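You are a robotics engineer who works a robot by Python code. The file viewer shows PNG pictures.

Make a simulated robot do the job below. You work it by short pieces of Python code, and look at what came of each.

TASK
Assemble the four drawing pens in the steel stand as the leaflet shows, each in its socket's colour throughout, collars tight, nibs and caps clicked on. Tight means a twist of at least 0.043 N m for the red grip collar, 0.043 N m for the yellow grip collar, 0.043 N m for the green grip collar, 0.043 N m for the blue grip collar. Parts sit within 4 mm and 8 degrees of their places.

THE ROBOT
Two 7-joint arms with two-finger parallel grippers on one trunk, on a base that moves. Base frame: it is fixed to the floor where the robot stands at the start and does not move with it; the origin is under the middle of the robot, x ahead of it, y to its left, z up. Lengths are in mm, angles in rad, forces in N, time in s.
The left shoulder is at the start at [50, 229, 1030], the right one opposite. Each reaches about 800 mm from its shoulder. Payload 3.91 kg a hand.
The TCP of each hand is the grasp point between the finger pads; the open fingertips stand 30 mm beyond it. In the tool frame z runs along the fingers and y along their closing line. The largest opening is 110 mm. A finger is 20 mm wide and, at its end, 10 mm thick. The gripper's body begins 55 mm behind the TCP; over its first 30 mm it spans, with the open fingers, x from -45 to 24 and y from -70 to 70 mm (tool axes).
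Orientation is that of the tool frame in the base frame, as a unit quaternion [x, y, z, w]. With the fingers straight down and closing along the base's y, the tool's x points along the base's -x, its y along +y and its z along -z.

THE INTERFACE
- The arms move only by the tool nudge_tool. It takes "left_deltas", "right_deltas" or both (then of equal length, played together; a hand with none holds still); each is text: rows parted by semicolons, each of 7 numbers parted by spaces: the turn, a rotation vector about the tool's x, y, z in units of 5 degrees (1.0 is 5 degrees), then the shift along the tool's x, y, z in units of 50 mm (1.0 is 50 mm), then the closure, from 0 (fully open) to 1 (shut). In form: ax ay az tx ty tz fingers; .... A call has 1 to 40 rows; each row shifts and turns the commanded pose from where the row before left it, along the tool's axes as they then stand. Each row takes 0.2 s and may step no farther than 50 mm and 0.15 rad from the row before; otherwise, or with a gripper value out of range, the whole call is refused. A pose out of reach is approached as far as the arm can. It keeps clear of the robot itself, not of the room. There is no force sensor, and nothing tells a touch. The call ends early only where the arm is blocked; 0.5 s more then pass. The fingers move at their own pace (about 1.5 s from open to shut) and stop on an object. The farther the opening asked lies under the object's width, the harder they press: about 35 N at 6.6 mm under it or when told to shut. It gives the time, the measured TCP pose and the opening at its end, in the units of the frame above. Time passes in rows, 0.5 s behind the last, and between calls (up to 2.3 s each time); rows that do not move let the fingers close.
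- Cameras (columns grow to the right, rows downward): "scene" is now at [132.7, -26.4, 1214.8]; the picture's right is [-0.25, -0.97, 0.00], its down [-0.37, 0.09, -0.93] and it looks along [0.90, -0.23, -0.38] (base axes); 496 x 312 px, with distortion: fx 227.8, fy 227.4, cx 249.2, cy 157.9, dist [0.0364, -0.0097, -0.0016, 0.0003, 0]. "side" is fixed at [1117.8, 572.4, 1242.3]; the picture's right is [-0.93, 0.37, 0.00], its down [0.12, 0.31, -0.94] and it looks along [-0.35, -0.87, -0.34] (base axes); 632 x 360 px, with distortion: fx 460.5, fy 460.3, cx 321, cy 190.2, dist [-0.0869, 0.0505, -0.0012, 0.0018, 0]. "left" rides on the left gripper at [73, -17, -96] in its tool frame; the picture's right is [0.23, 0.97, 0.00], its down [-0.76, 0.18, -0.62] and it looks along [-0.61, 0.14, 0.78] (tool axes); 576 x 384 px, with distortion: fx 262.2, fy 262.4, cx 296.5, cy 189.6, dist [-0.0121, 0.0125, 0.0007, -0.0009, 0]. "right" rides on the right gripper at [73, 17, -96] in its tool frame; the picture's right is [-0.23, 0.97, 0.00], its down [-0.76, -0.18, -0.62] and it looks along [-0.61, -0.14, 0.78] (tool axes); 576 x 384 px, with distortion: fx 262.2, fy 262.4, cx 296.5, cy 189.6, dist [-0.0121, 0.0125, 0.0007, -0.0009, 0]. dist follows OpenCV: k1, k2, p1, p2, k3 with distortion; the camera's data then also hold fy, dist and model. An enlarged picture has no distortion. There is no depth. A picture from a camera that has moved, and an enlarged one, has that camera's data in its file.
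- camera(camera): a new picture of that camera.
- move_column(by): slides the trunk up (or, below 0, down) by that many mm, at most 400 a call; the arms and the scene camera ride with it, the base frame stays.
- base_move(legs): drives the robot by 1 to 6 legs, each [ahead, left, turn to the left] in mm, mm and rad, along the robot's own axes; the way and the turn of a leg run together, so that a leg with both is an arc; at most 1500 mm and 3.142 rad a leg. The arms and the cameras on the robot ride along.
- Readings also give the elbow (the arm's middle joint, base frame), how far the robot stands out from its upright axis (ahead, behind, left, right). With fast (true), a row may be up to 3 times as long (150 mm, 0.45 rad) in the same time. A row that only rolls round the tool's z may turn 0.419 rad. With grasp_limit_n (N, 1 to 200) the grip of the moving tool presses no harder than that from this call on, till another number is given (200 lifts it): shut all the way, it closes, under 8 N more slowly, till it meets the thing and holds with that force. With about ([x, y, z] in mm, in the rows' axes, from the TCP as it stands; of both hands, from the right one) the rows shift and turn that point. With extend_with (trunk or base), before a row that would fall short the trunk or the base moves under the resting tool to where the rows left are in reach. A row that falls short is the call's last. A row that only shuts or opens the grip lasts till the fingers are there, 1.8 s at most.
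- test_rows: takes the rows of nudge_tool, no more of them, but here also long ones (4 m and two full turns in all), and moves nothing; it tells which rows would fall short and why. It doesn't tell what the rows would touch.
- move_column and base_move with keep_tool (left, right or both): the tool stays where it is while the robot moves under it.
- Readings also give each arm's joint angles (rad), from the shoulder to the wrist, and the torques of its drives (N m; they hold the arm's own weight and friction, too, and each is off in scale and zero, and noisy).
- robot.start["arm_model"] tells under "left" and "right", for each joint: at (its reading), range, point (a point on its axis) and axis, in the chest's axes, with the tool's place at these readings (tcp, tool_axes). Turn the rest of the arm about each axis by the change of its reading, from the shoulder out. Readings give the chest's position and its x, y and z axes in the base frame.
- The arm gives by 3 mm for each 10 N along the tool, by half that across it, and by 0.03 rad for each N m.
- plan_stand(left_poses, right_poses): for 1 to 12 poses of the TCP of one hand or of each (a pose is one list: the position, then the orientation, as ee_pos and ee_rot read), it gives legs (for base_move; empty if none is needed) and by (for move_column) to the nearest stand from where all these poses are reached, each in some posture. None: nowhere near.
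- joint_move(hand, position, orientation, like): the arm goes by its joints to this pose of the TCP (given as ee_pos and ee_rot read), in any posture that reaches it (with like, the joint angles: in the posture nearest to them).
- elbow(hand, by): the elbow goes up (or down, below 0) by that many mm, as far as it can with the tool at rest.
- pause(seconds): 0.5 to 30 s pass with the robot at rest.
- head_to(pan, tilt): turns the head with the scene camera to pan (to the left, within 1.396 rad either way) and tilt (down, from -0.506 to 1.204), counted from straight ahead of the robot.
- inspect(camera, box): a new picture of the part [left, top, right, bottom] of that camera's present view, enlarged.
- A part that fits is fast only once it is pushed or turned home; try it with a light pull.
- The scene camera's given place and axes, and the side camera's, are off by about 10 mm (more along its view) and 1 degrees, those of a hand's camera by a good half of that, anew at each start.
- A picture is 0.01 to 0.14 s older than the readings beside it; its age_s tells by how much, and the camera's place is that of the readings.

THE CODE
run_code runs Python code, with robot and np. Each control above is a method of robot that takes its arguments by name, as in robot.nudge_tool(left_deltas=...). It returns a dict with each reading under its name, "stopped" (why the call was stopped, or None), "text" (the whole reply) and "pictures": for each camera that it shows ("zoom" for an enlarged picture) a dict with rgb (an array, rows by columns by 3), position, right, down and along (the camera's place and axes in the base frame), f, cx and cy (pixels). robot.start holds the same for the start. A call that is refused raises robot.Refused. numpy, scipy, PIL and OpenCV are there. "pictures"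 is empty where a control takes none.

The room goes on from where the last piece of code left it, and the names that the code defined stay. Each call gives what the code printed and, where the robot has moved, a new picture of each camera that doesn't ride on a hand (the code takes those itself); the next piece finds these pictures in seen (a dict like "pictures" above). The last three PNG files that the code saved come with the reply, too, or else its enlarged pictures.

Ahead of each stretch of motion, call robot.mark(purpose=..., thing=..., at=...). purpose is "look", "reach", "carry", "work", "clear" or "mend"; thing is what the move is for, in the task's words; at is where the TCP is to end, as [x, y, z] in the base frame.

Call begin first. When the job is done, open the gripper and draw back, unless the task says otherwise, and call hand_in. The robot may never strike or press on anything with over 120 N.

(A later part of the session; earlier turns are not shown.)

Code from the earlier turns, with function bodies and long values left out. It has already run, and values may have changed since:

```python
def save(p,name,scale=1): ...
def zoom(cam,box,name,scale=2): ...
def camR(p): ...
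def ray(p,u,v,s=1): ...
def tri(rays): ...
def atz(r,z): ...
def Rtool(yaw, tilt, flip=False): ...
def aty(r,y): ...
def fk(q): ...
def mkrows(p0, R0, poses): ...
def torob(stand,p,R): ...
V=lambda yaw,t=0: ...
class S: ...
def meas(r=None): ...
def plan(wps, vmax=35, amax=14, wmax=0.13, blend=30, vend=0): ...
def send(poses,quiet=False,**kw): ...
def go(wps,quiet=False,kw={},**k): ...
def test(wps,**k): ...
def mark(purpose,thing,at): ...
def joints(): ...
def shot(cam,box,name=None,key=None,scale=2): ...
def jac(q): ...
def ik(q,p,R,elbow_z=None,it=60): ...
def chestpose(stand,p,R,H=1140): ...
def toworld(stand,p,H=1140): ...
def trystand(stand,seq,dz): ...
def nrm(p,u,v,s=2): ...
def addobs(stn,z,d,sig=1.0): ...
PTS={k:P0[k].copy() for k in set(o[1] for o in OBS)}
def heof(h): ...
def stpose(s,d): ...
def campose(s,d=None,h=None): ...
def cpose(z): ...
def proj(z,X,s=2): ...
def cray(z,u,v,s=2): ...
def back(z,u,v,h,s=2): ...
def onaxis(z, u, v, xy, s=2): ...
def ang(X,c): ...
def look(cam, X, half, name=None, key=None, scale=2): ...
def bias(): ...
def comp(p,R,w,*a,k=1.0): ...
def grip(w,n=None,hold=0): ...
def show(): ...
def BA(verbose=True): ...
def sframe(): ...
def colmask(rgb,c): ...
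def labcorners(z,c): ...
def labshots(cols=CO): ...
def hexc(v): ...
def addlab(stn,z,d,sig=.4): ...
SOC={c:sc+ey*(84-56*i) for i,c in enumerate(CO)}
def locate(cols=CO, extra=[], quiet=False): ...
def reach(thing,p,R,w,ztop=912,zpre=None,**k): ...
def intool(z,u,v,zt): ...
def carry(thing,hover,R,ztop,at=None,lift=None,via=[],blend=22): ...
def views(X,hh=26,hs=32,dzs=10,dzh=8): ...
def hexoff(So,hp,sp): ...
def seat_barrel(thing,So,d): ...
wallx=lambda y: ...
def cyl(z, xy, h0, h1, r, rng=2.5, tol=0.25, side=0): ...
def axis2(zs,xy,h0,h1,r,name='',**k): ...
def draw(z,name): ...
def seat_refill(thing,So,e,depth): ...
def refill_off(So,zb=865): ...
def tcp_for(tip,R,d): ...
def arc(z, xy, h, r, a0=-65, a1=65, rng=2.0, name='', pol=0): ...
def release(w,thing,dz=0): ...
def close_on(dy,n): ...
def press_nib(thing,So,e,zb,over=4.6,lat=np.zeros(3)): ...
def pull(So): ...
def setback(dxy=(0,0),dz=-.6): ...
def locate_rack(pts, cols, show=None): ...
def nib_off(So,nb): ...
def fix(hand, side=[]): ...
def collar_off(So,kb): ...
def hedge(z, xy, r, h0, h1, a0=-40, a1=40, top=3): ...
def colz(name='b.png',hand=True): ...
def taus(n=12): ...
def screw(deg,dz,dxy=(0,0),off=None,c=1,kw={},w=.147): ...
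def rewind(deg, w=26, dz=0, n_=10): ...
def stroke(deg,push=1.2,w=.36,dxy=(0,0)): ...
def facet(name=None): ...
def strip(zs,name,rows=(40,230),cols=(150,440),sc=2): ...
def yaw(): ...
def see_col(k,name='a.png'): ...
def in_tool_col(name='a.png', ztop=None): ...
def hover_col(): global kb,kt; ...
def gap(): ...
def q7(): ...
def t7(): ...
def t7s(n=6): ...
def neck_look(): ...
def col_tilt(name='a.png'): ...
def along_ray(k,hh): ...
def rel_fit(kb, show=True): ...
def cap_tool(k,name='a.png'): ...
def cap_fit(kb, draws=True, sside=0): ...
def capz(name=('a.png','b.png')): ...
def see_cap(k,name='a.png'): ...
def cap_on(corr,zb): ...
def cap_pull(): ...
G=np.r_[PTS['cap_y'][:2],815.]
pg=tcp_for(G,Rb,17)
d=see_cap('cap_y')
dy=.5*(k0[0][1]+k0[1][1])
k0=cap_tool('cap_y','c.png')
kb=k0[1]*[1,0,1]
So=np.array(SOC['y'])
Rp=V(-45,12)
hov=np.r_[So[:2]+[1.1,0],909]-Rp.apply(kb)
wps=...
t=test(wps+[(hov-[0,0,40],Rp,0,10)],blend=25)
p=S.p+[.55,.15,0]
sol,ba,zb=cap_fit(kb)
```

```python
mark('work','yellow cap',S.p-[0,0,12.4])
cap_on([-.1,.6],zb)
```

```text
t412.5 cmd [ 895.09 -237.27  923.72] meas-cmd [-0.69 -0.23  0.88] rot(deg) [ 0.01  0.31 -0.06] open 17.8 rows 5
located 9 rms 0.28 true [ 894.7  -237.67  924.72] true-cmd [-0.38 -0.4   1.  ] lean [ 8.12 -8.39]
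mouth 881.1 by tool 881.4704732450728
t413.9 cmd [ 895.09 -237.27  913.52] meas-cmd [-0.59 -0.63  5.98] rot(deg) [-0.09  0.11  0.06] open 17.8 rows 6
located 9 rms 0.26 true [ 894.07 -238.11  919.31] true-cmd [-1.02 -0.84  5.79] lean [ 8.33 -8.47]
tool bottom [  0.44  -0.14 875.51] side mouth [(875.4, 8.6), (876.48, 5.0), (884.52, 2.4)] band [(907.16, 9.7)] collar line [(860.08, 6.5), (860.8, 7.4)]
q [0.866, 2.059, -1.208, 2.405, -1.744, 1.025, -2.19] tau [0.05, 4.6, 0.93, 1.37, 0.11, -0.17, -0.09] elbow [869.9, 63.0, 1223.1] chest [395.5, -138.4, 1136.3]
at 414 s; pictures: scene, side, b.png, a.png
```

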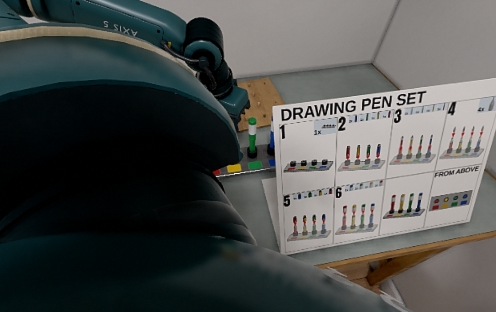

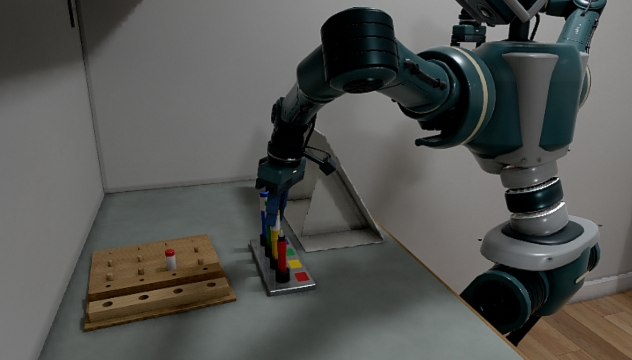

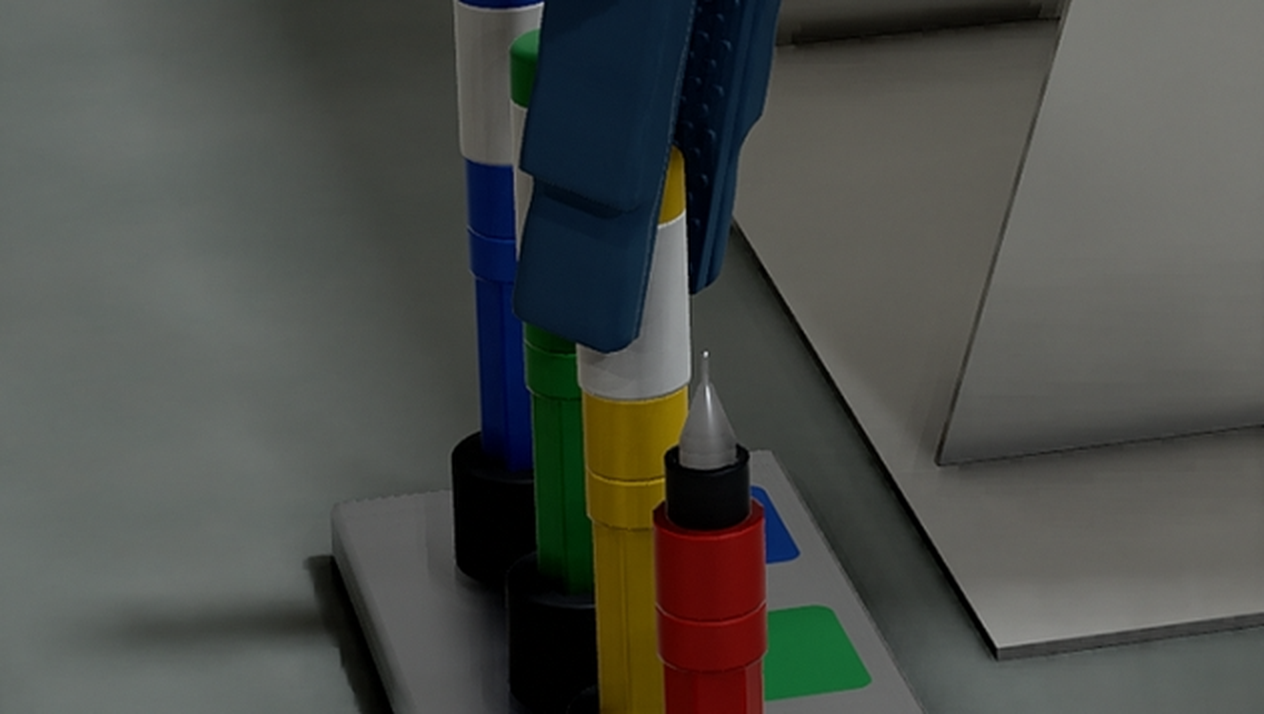

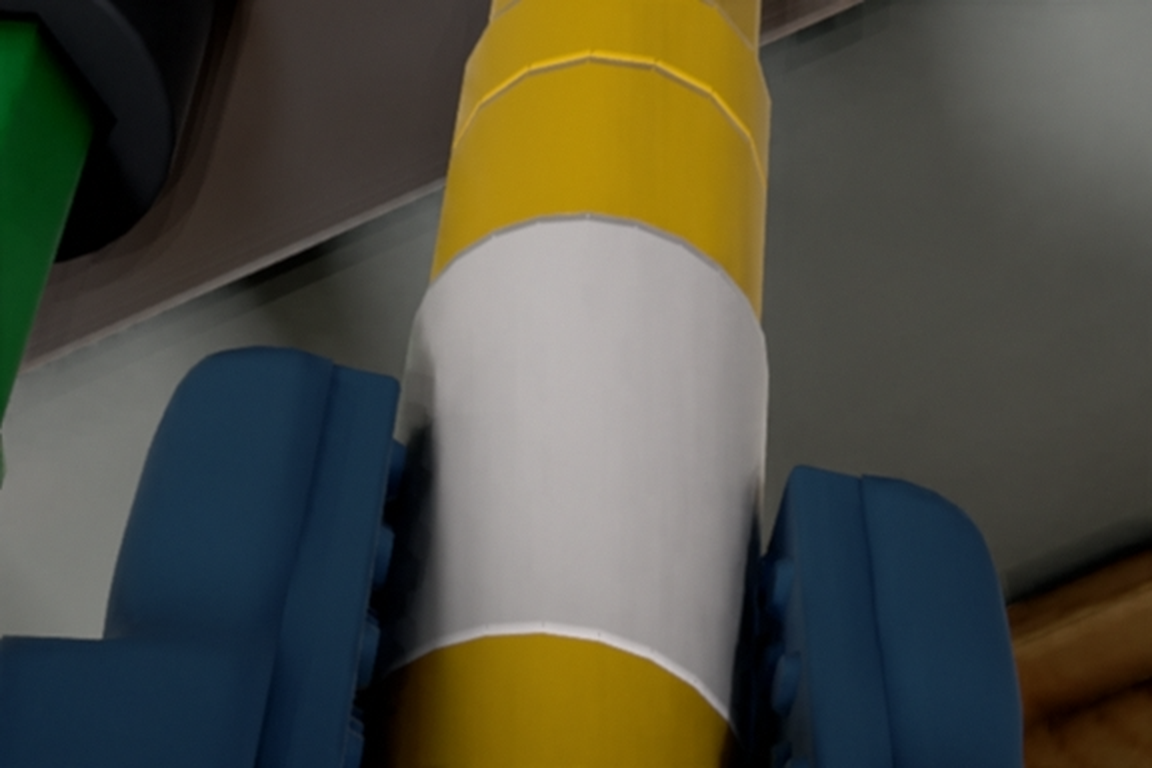

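```python
ok=cap_pull();print(ok);save(S.s,'c.png',2)
if ok:
    setback(dz=-.3)
    P=np.array(PTS['cap_r'][:2])
    wps=[(np.r_[S.p[:2],968],S.R,29,20),(np.r_[P+[1.8,.8],945],V(-25),29,30),(np.r_[P+[1.8,.8],876],V(-25),29,16)]
    t=test(wps+[(np.r_[P+[3,1],832],V(-25),29,14)],blend=16,wmax=.145);print(t);assert 'every row' in t
    release(29,'yellow cap')
    mark('reach','red cap',np.r_[P,832])
    go(wps,blend=16,wmax=.145)
    d=see_cap('cap_r');joints()
    S.s=look('side',np.r_[SOC['y'][:2],870],30,'b.png')
    print('yellow pen: mouth',hedge(S.s,SOC['y'],9.5,872,890,top=1),'line',hedge(S.s,SOC['y'],8.9,858,870,a0=-60,a1=-10,top=2))
```

```text
t414.8 cmd [ 895.09 -237.27  922.02] meas-cmd [-1.29 -1.53  1.18] rot(deg) [ 0.01  0.31 -0.06] open 17.8 rows 3
located 9 rms 0.28 true [ 894.06 -238.12  922.59] true-cmd [-1.02 -0.86  0.57] lean [ 8.12 -8.36]
tool bottom [  0.28  -0.06 878.78] side mouth [(878.04, 8.9), (879.16, 4.9), (887.12, 2.7)] band [(909.8, 9.4)] collar line [(862.84, 6.7), (863.48, 7.7)]
mouth 878.04 collar line 863.48 difference 14.56
True
every row is in reach
t419.8 cmd [1102.52 -313.79  876.  ] meas-cmd [-3.02 -0.11  0.6 ] rot(deg) [-0.47 -0.01 -0.41] open 28.8 rows 16
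 band near rim arc-ref [-0.99  0.62] edge 26.6
 foot near rim arc-ref [-0.1 -0. ] edge 6.6
cap minus measured tcp [ 0.23 -0.07] [ 0.13 -0.07] meas-cmd [-3.02 -0.11  0.6 ]
q [0.789, 1.429, -0.892, 1.265, -1.634, 1.442, -2.532] tau [8.78, 10.47, 5.54, 1.5, 0.06, -0.21, -0.14] elbow [937.7, -66.9, 1104.4] chest [398.5, -138.7, 1136.3]
yellow pen: mouth [(875.64, 8.9)] line [(860.44, 6.6), (861.12, 7.0)]
at 420 s; pictures: scene, side, c.png, a.png, b.png
```

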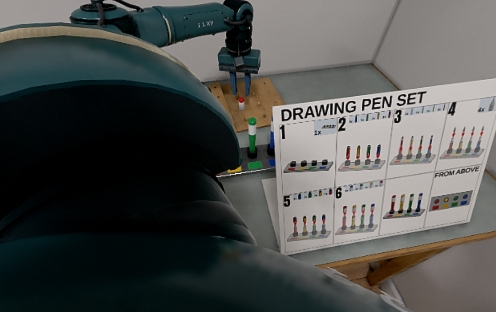

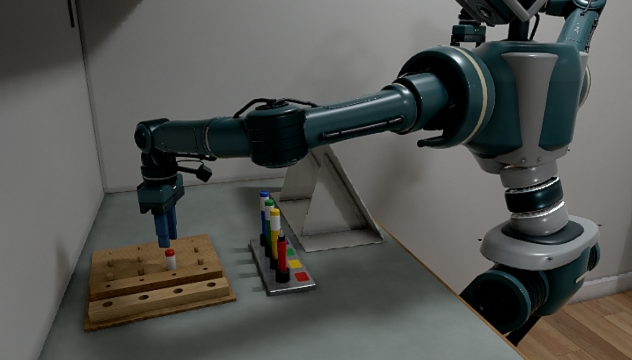

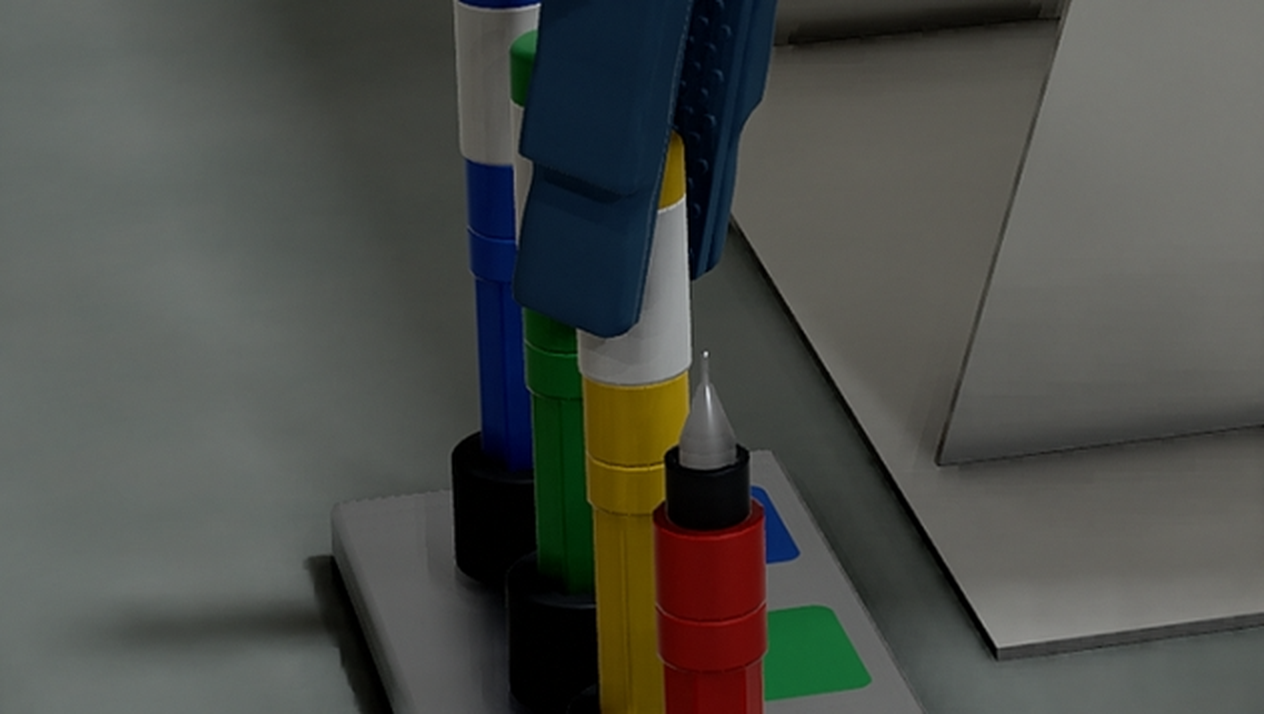

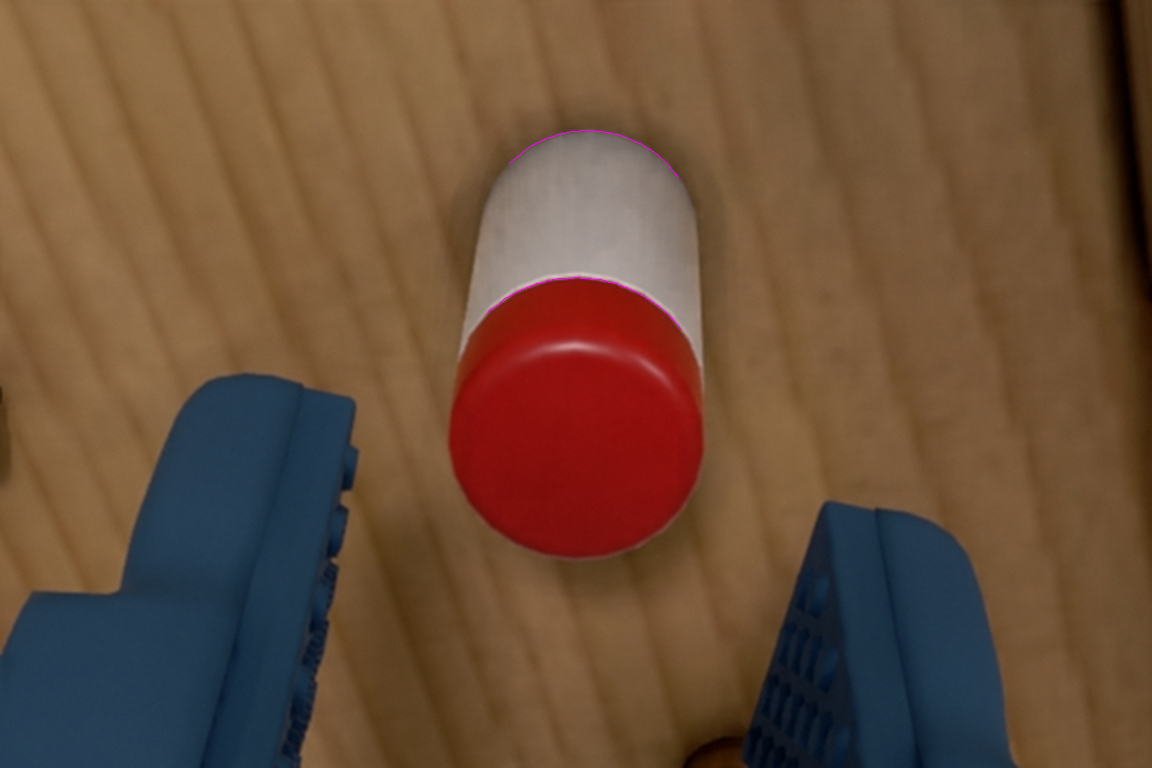

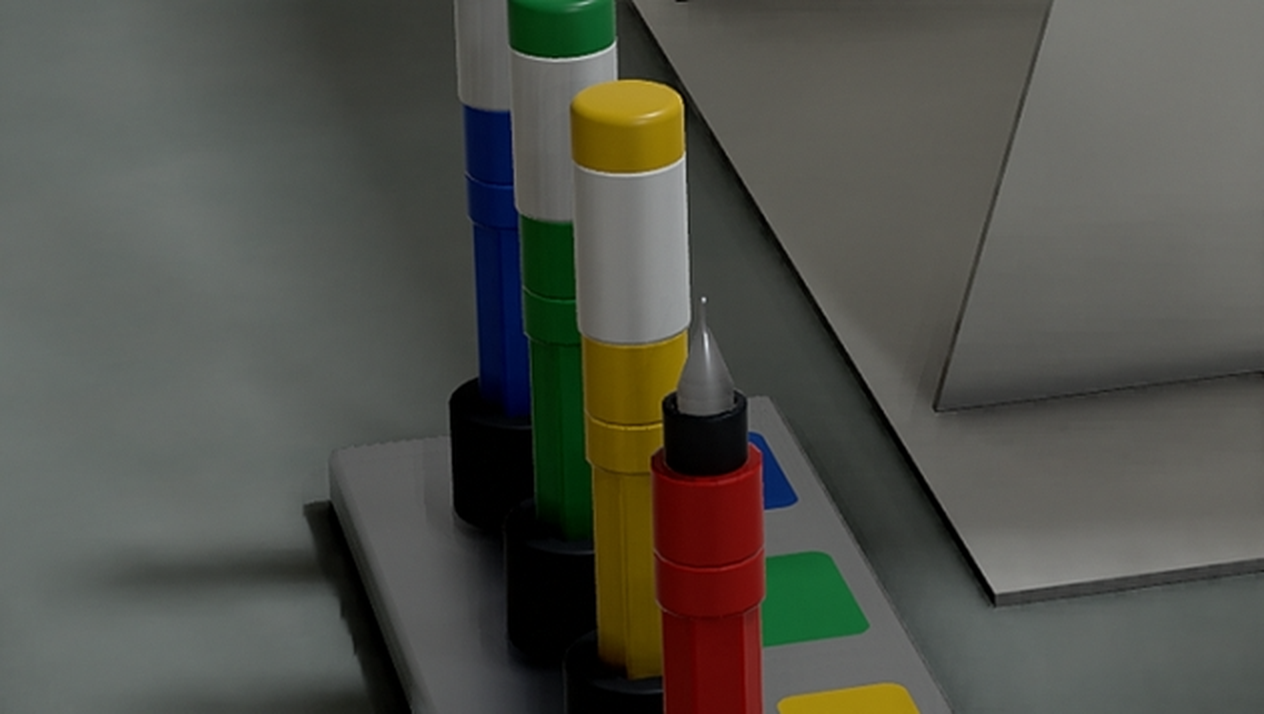

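```python
p=np.r_[S.p[:2]+[.15,-.1],832.]
go([(p+[0,0,30],S.R,29,11),(p,S.R,29,11)],amax=6,blend=8)
k0=cap_tool('cap_r','c.png');dy=.5*(k0[0][1]+k0[1][1]);assert abs(dy)<2.5 and abs(k0[1][0])<2.5
close_on(dy,30)
k0=cap_tool('cap_r','c.png');kb=k0[1]*[1,0,1]-[0,0,.1];print(kb)
So=np.array(SOC['r']);Rp=V(-42)
hov=np.r_[So[:2]+[.9,.2],908.5]-Rp.apply(kb)
mark('carry','red cap',hov-[0,0,33])
wps=[(np.r_[S.p[:2],855],S.R,0,8),(np.r_[S.p[:2],905],S.R,0,20),(np.r_[.5*(S.p[:2]+hov[:2]),968],V(-33),0,28),(np.r_[hov[:2],968],Rp,0,28),(hov,Rp,0,10)]
t=test(wps+[(hov-[0,0,40],Rp,0,10)],blend=25);print(t);assert 'every row' in t
go(wps,blend=25)
sol,ba,zb=cap_fit(kb);joints()
```

```text
t421.4 cmd [1102.67 -313.89  832.  ] meas-cmd [-1.47 -1.01  1.7 ] rot(deg) [-0.47 -0.01 -0.54] open 28.8 rows 6
 band near rim arc-ref [ 1.   -0.71] edge 32.0
 foot near rim arc-ref [ 0.87 -0.63] edge 7.8
in tool [-0.59 -0.03 15.  ] at commanded height [ 0.53 -0.21 13.3 ]
in tool [-0.33  0.21 46.  ] at commanded height [ 0.55  0.07 44.3 ]
t422.5 cmd [1102.67 -313.89  832.  ] meas-cmd [-1.67 -1.51  1.6 ] rot(deg) [-0.02 -0.11 -0.54] open 17.6 rows 1
 band near rim arc-ref [ 0.76 -0.99] edge 31.8
 foot near rim arc-ref [ 0.65 -0.62] edge 8.7
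in tool [-0.48  0.04 14.9 ] at commanded height [ 0.57 -0.13 13.3 ]
in tool [-0.17  0.31 45.9 ] at commanded height [ 0.66  0.18 44.3 ]
[ 0.25  0.   45.  ]
every row is in reach
t426.4 cmd [ 900.67 -184.41  953.5 ] meas-cmd [-0.77  0.11  0.8 ] rot(deg) [-0.04 -0.11 -0.09] open 17.6 rows 17
located 16 rms 0.52 true [ 899.73 -184.15  953.65] true-cmd [-0.95  0.26  0.14] lean [ 0.07 -0.02]
spigot foot arc-ref [0.09 0.01] edge 11.3
cap mouth arc-ref [0.01 0.1 ] edge 19.1
tool bottom [  0.01   0.44 908.64] side bottom [(909.88, 5.1)] | pen laterals side -0.30 hand -0.16 radii 6.699994402665528 9.409993533250336
hand rim-rim [-0.07  0.53] lateral hand -0.41 / -0.37 side 0.15 nh [-0.54 -0.84] -> cap minus spigot [-0.02  0.48]
q [0.894, 2.211, -1.155, 2.328, -1.384, 1.199, -2.463] tau [1.33, 6.43, 4.19, 0.19, 0.01, -0.17, -0.1] elbow [834.0, 91.1, 1247.7] chest [398.8, -138.9, 1135.7]
at 426 s; pictures: scene, side, c.png, a.png, b.png
```

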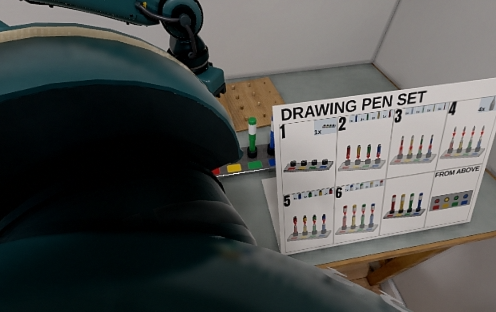

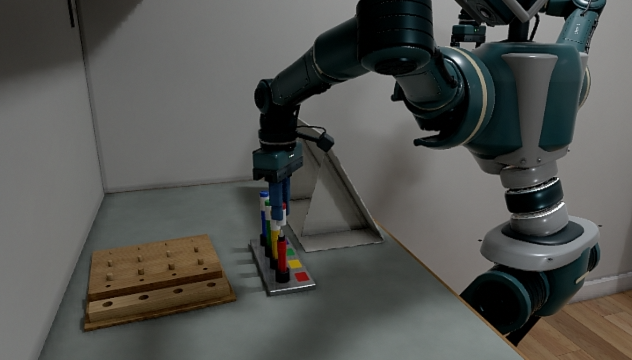

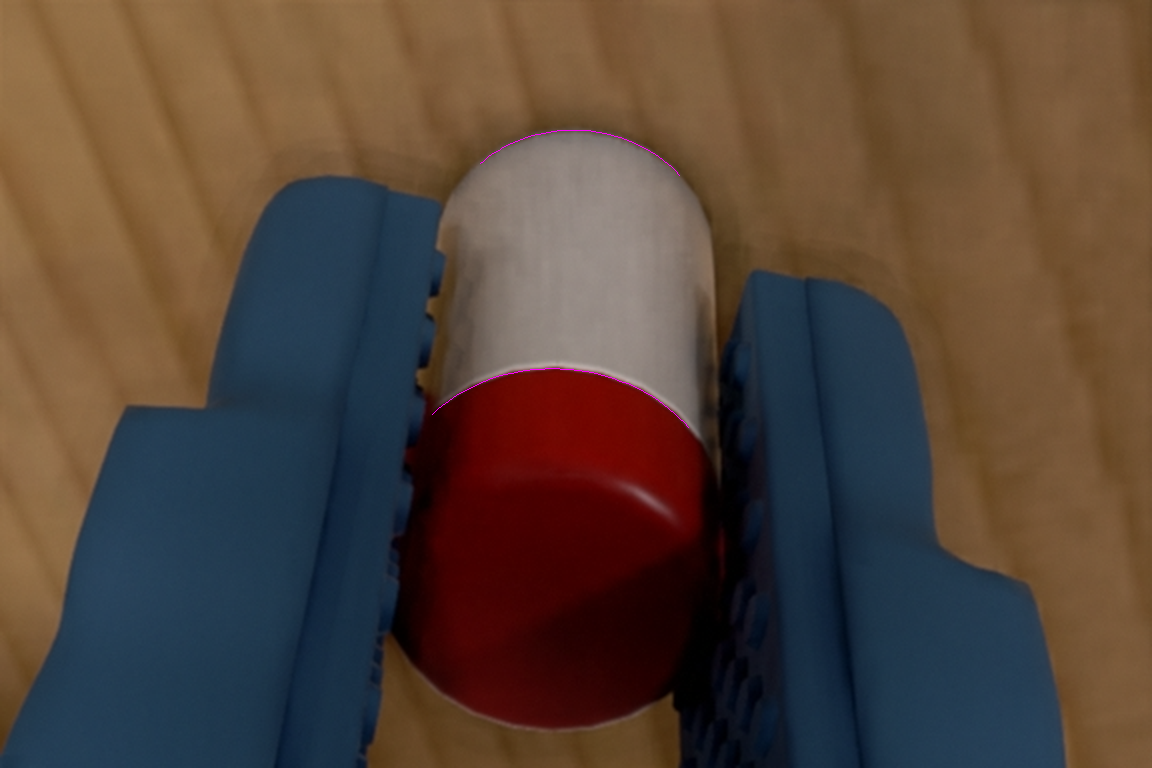

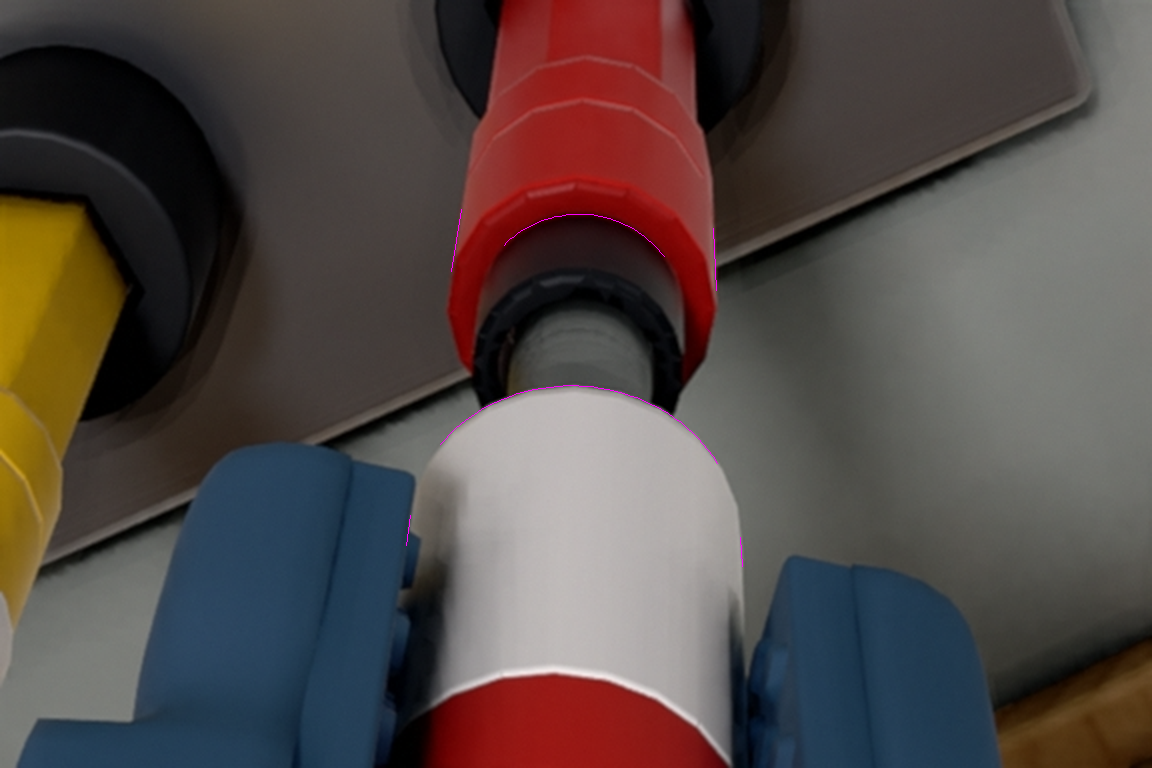

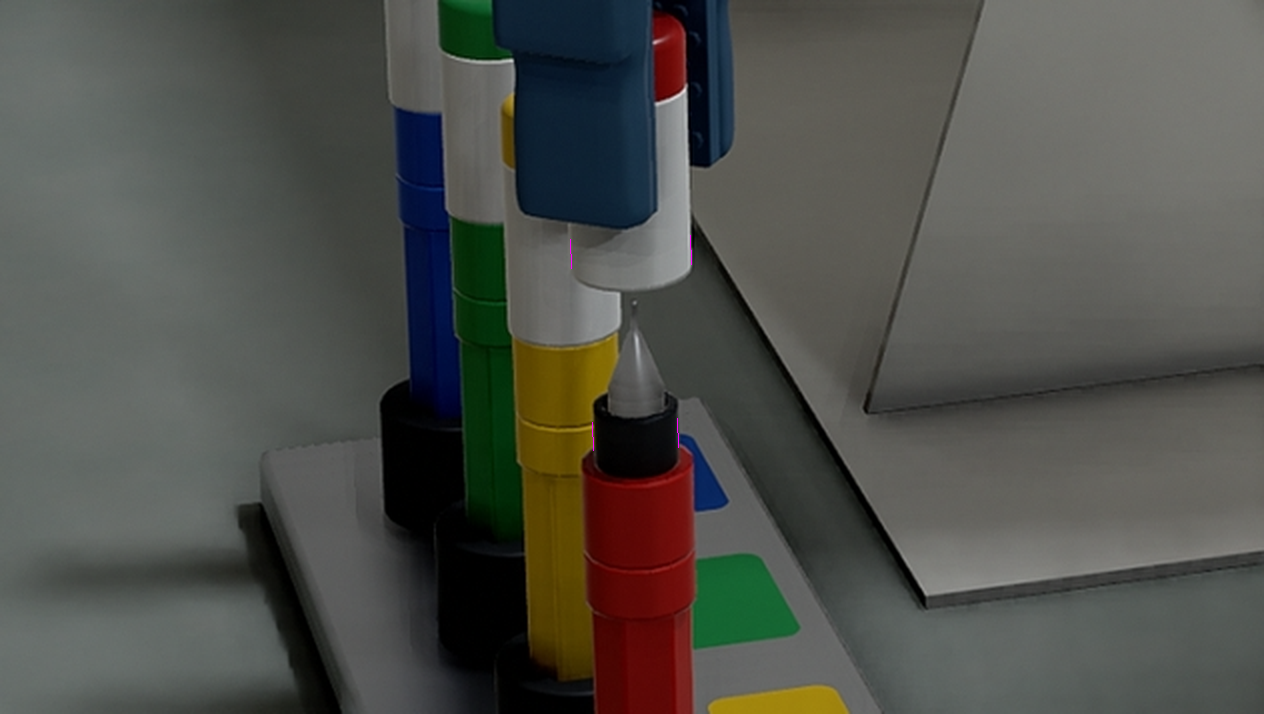

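```python
go([(S.p+[-.1,0,-(909.2-888.3)],S.R,0,7)],amax=4)
sol,ba,zb=cap_fit(kb);joints()
```

```text
t427.7 cmd [ 900.57 -184.41  932.6 ] meas-cmd [-1.97 -0.89  0.5 ] rot(deg) [-0.04 -0.11 -0.09] open 17.6 rows 5
located 16 rms 0.51 true [ 899.36 -184.76  932.99] true-cmd [-1.21 -0.35  0.39] lean [0.08 0.01]
spigot foot arc-ref [ 0.04 -0.02] edge 10.5
cap mouth arc-ref [-0.    0.14] edge 42.1
tool bottom [ -0.35  -0.14 887.99] side bottom [(888.47, 20.9)] | pen laterals side -0.32 hand -0.14 radii 6.699994402665528 9.610007890698007
hand rim-rim [-0.4   0.02] lateral hand 0.20 / 0.25 side 0.24 nh [-0.53 -0.85] -> cap minus spigot [-0.28 -0.09]
q [0.871, 2.18, -1.21, 2.327, -1.443, 1.141, -2.436] tau [1.42, 6.7, 4.52, 0.42, 0.01, -0.09, -0.09] elbow [843.0, 85.5, 1248.1] chest [398.9, -138.9, 1135.7]
at 428 s; pictures: scene, side, a.png, b.png
```

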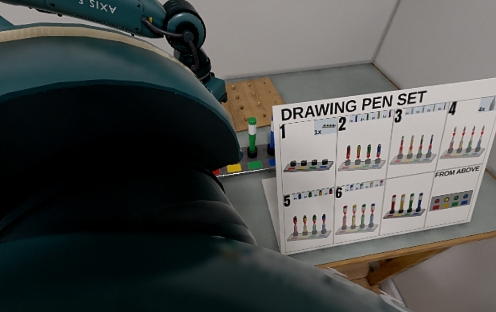

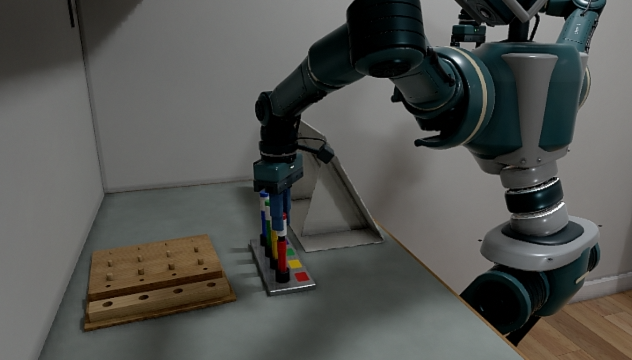

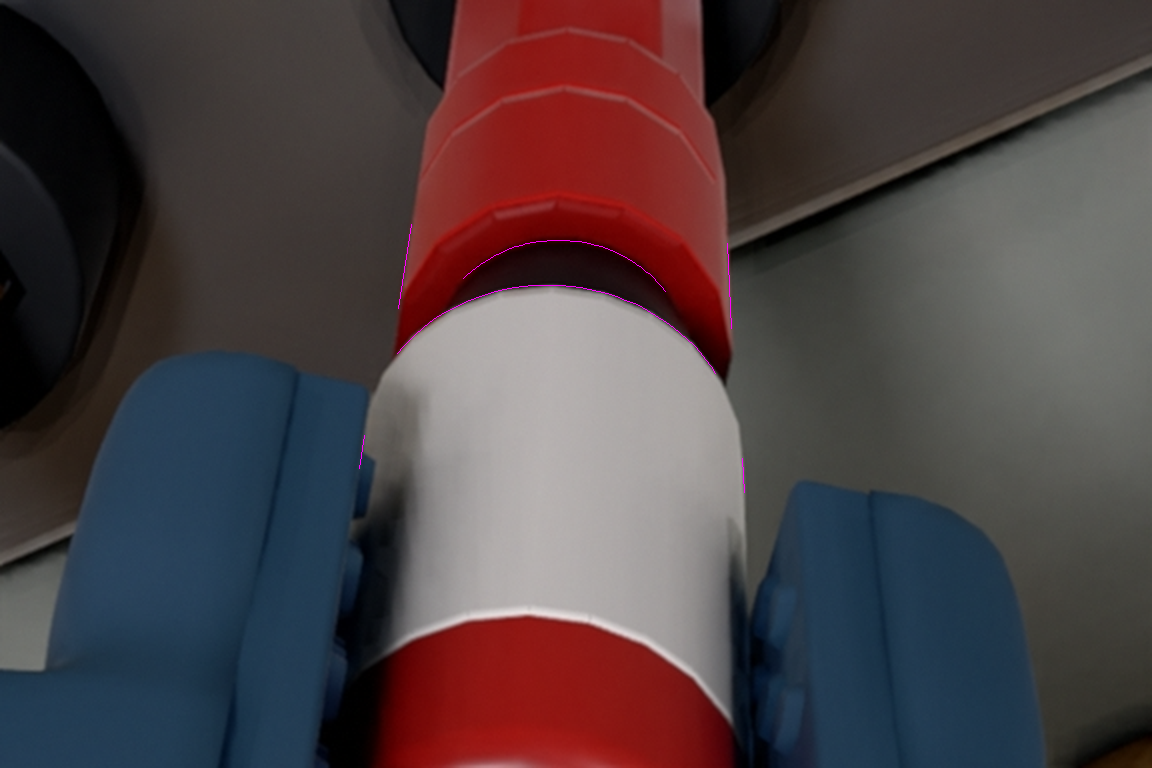

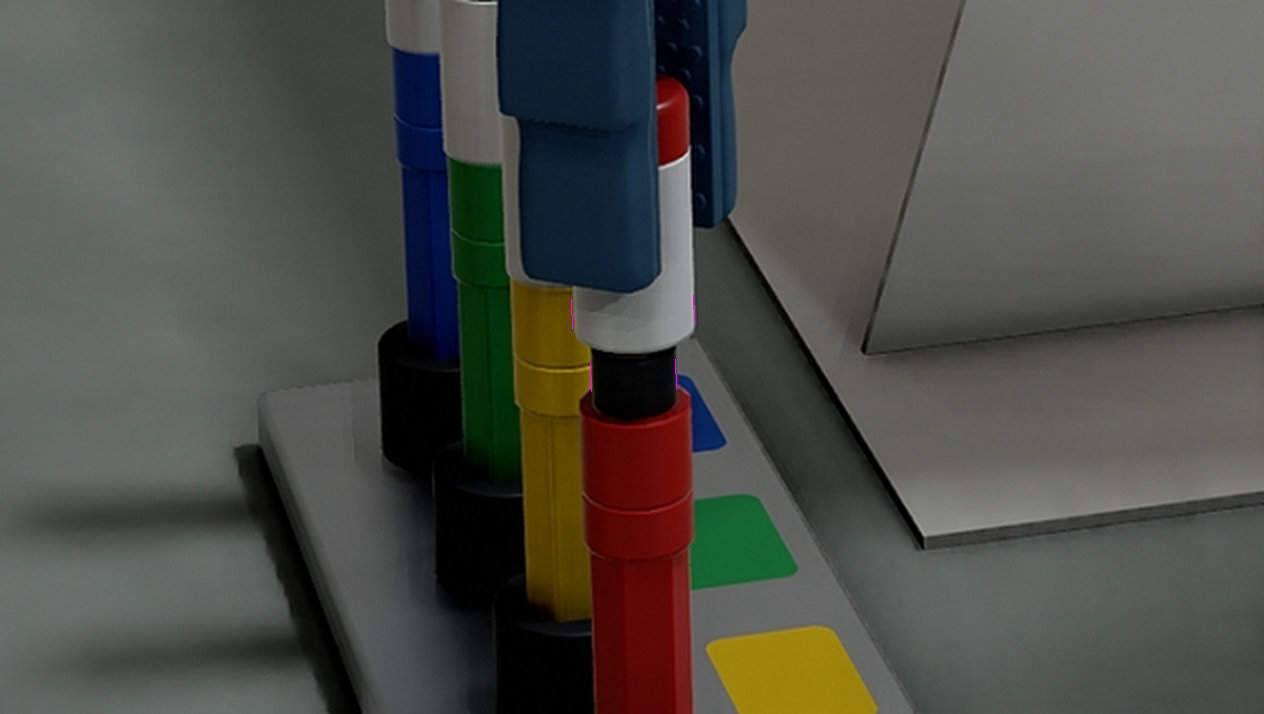

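```python
mark('work','red cap',S.p-[0,0,12.5])
if cap_on([.25,.08],zb):
    save(S.s,'c.png',2)
    ok=cap_pull();print(ok)
```

```text
t428.9 cmd [ 900.82 -184.33  925.63] meas-cmd [-1.72 -0.57  0.07] rot(deg) [-0.04 -0.11 -0.09] open 17.6 rows 5
located 16 rms 0.50 true [ 899.55 -185.14  925.83] true-cmd [-1.28 -0.81  0.2 ] lean [ 0.07 -0.02]
mouth 881.9 by tool 881.3125319107195
t430.2 cmd [ 900.82 -184.33  914.63] meas-cmd [-1.22  0.73  6.17] rot(deg) [-0.15 -0.07 -0.09] open 17.6 rows 6
located 16 rms 0.43 true [ 899.99 -184.96  920.05] true-cmd [-0.83 -0.63  5.42] lean [ 0.06 -0.09]
tool bottom [  0.27  -0.43 875.05] side mouth [(874.88, 1.0), (876.16, 10.2), (886.4, 5.3)] band [(907.6, 18.4)] collar line [(860.16, 5.7), (860.84, 6.8)]
q [0.874, 2.157, -1.253, 2.321, -1.484, 1.114, -2.423] tau [-0.44, 4.66, 0.75, 0.44, -0.09, -0.28, -0.15] elbow [848.6, 83.3, 1239.6] chest [397.2, -137.7, 1135.1]
t431.3 cmd [ 900.82 -184.33  923.13] meas-cmd [-1.32 -0.27 -0.43] rot(deg) [-0.04 -0.11 -0.09] open 17.6 rows 3
located 16 rms 0.46 true [ 899.72 -184.96  923.08] true-cmd [-1.1  -0.63 -0.05] lean [ 0.06 -0.02]
tool bottom [  0.    -0.37 878.07] side mouth [(878.56, 11.9), (884.88, 0.7), (888.92, 5.0)] band [(910.04, 19.2)] collar line [(863.0, 5.4), (863.64, 6.8)]
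mouth 878.56 collar line 863.64 difference 14.92
True
at 431 s; pictures: scene, side, c.png, b.png, a.png
```

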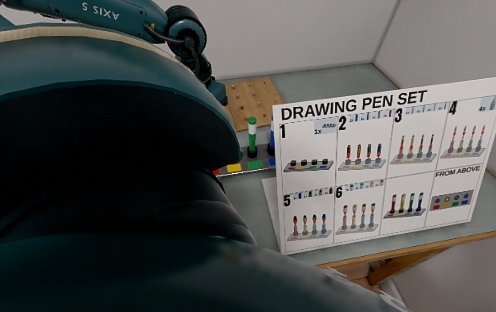

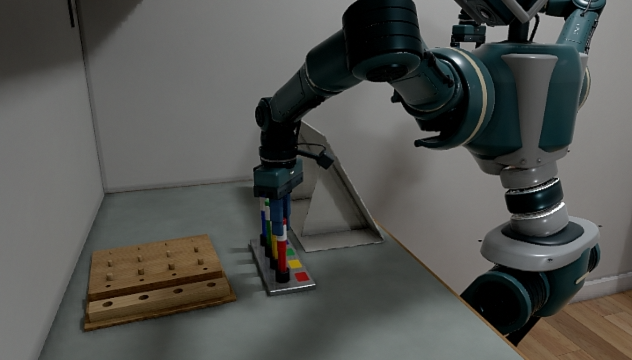

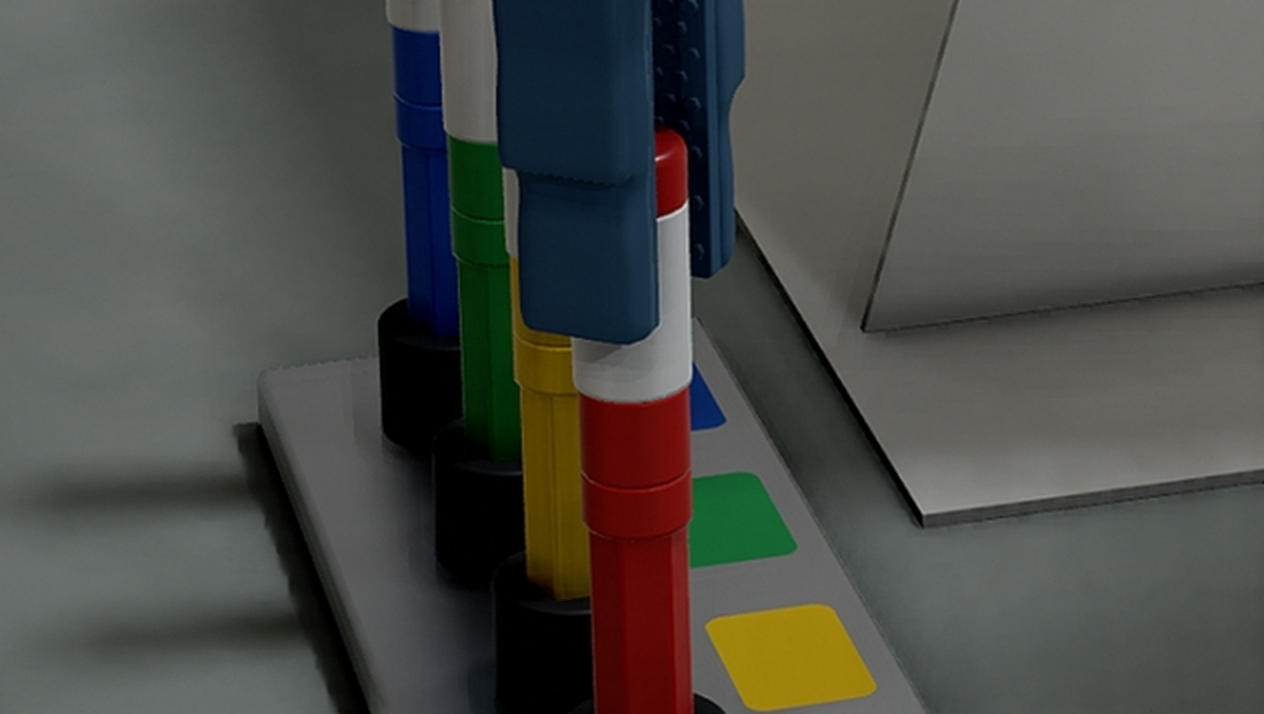

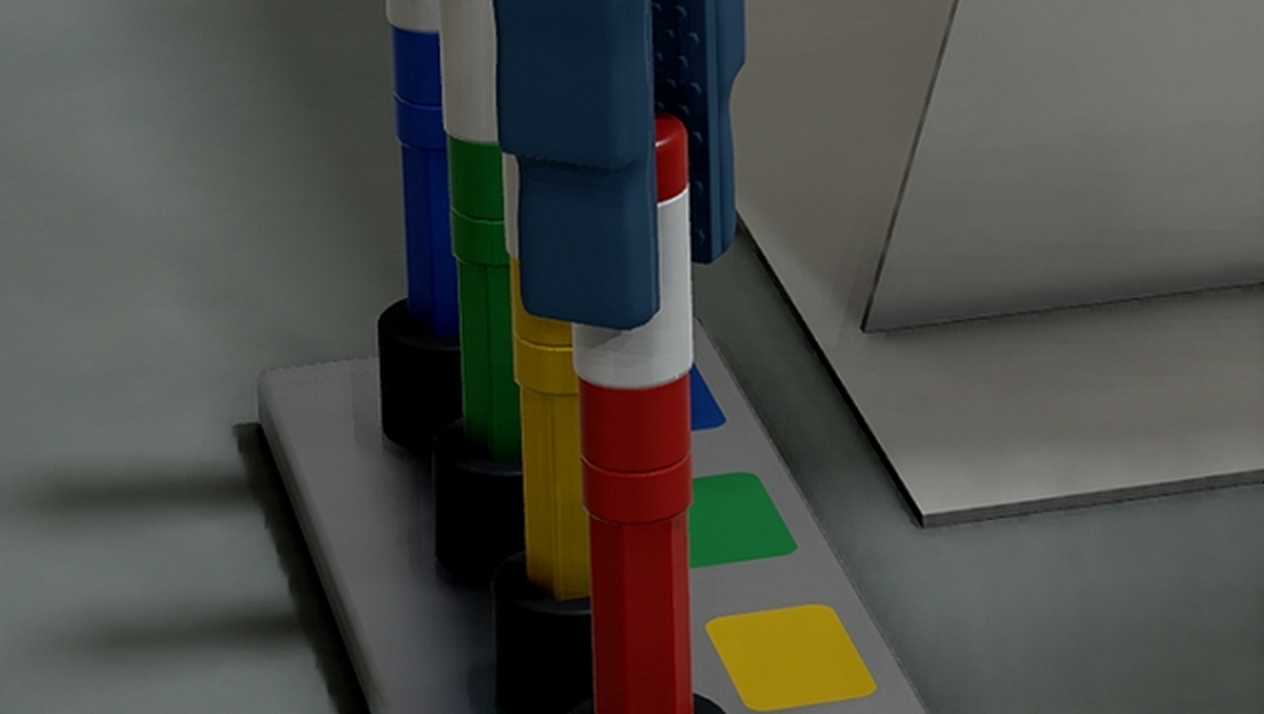

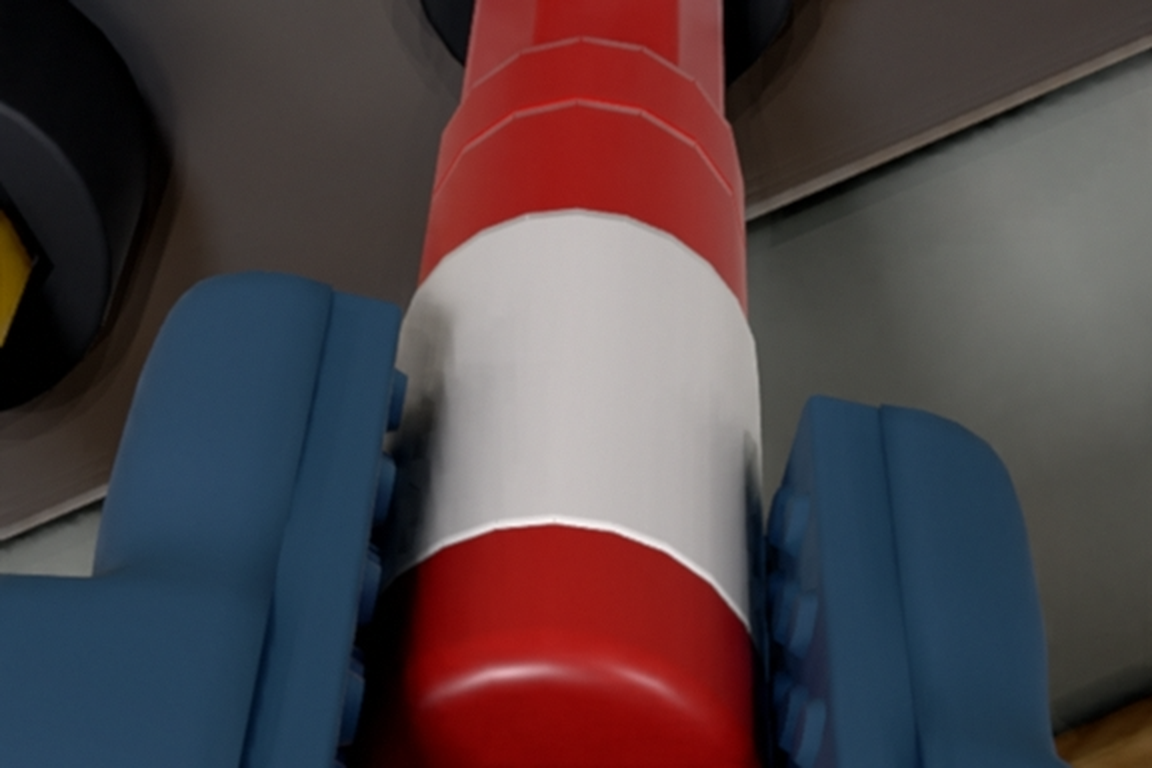

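```python
go([(S.seat+[0,.4,-6],S.R,0,3)],amax=2.5)
capz();joints()
```

```text
t432.4 cmd [ 900.82 -183.93  913.63] meas-cmd [-0.82 -0.07  5.47] rot(deg) [-0.3  -0.13 -0.09] open 17.6 rows 5
located 16 rms 0.44 true [ 899.89 -184.54  919.94] true-cmd [-0.93 -0.61  6.31] lean [ 0.12 -0.23]
tool bottom [  0.21  -0.11 874.94] side mouth [(874.52, 0.8), (875.44, 12.4), (885.76, 4.9)] band [(906.84, 18.8)] collar line [(859.92, 5.3), (860.6, 6.4)]
q [0.871, 2.161, -1.255, 2.323, -1.484, 1.108, -2.424] tau [-0.63, 4.63, 0.31, 0.54, -0.14, -0.18, -0.08] elbow [850.6, 81.2, 1240.0] chest [396.3, -138.8, 1134.3]
at 433 s; pictures: scene, side, b.png, a.png
```

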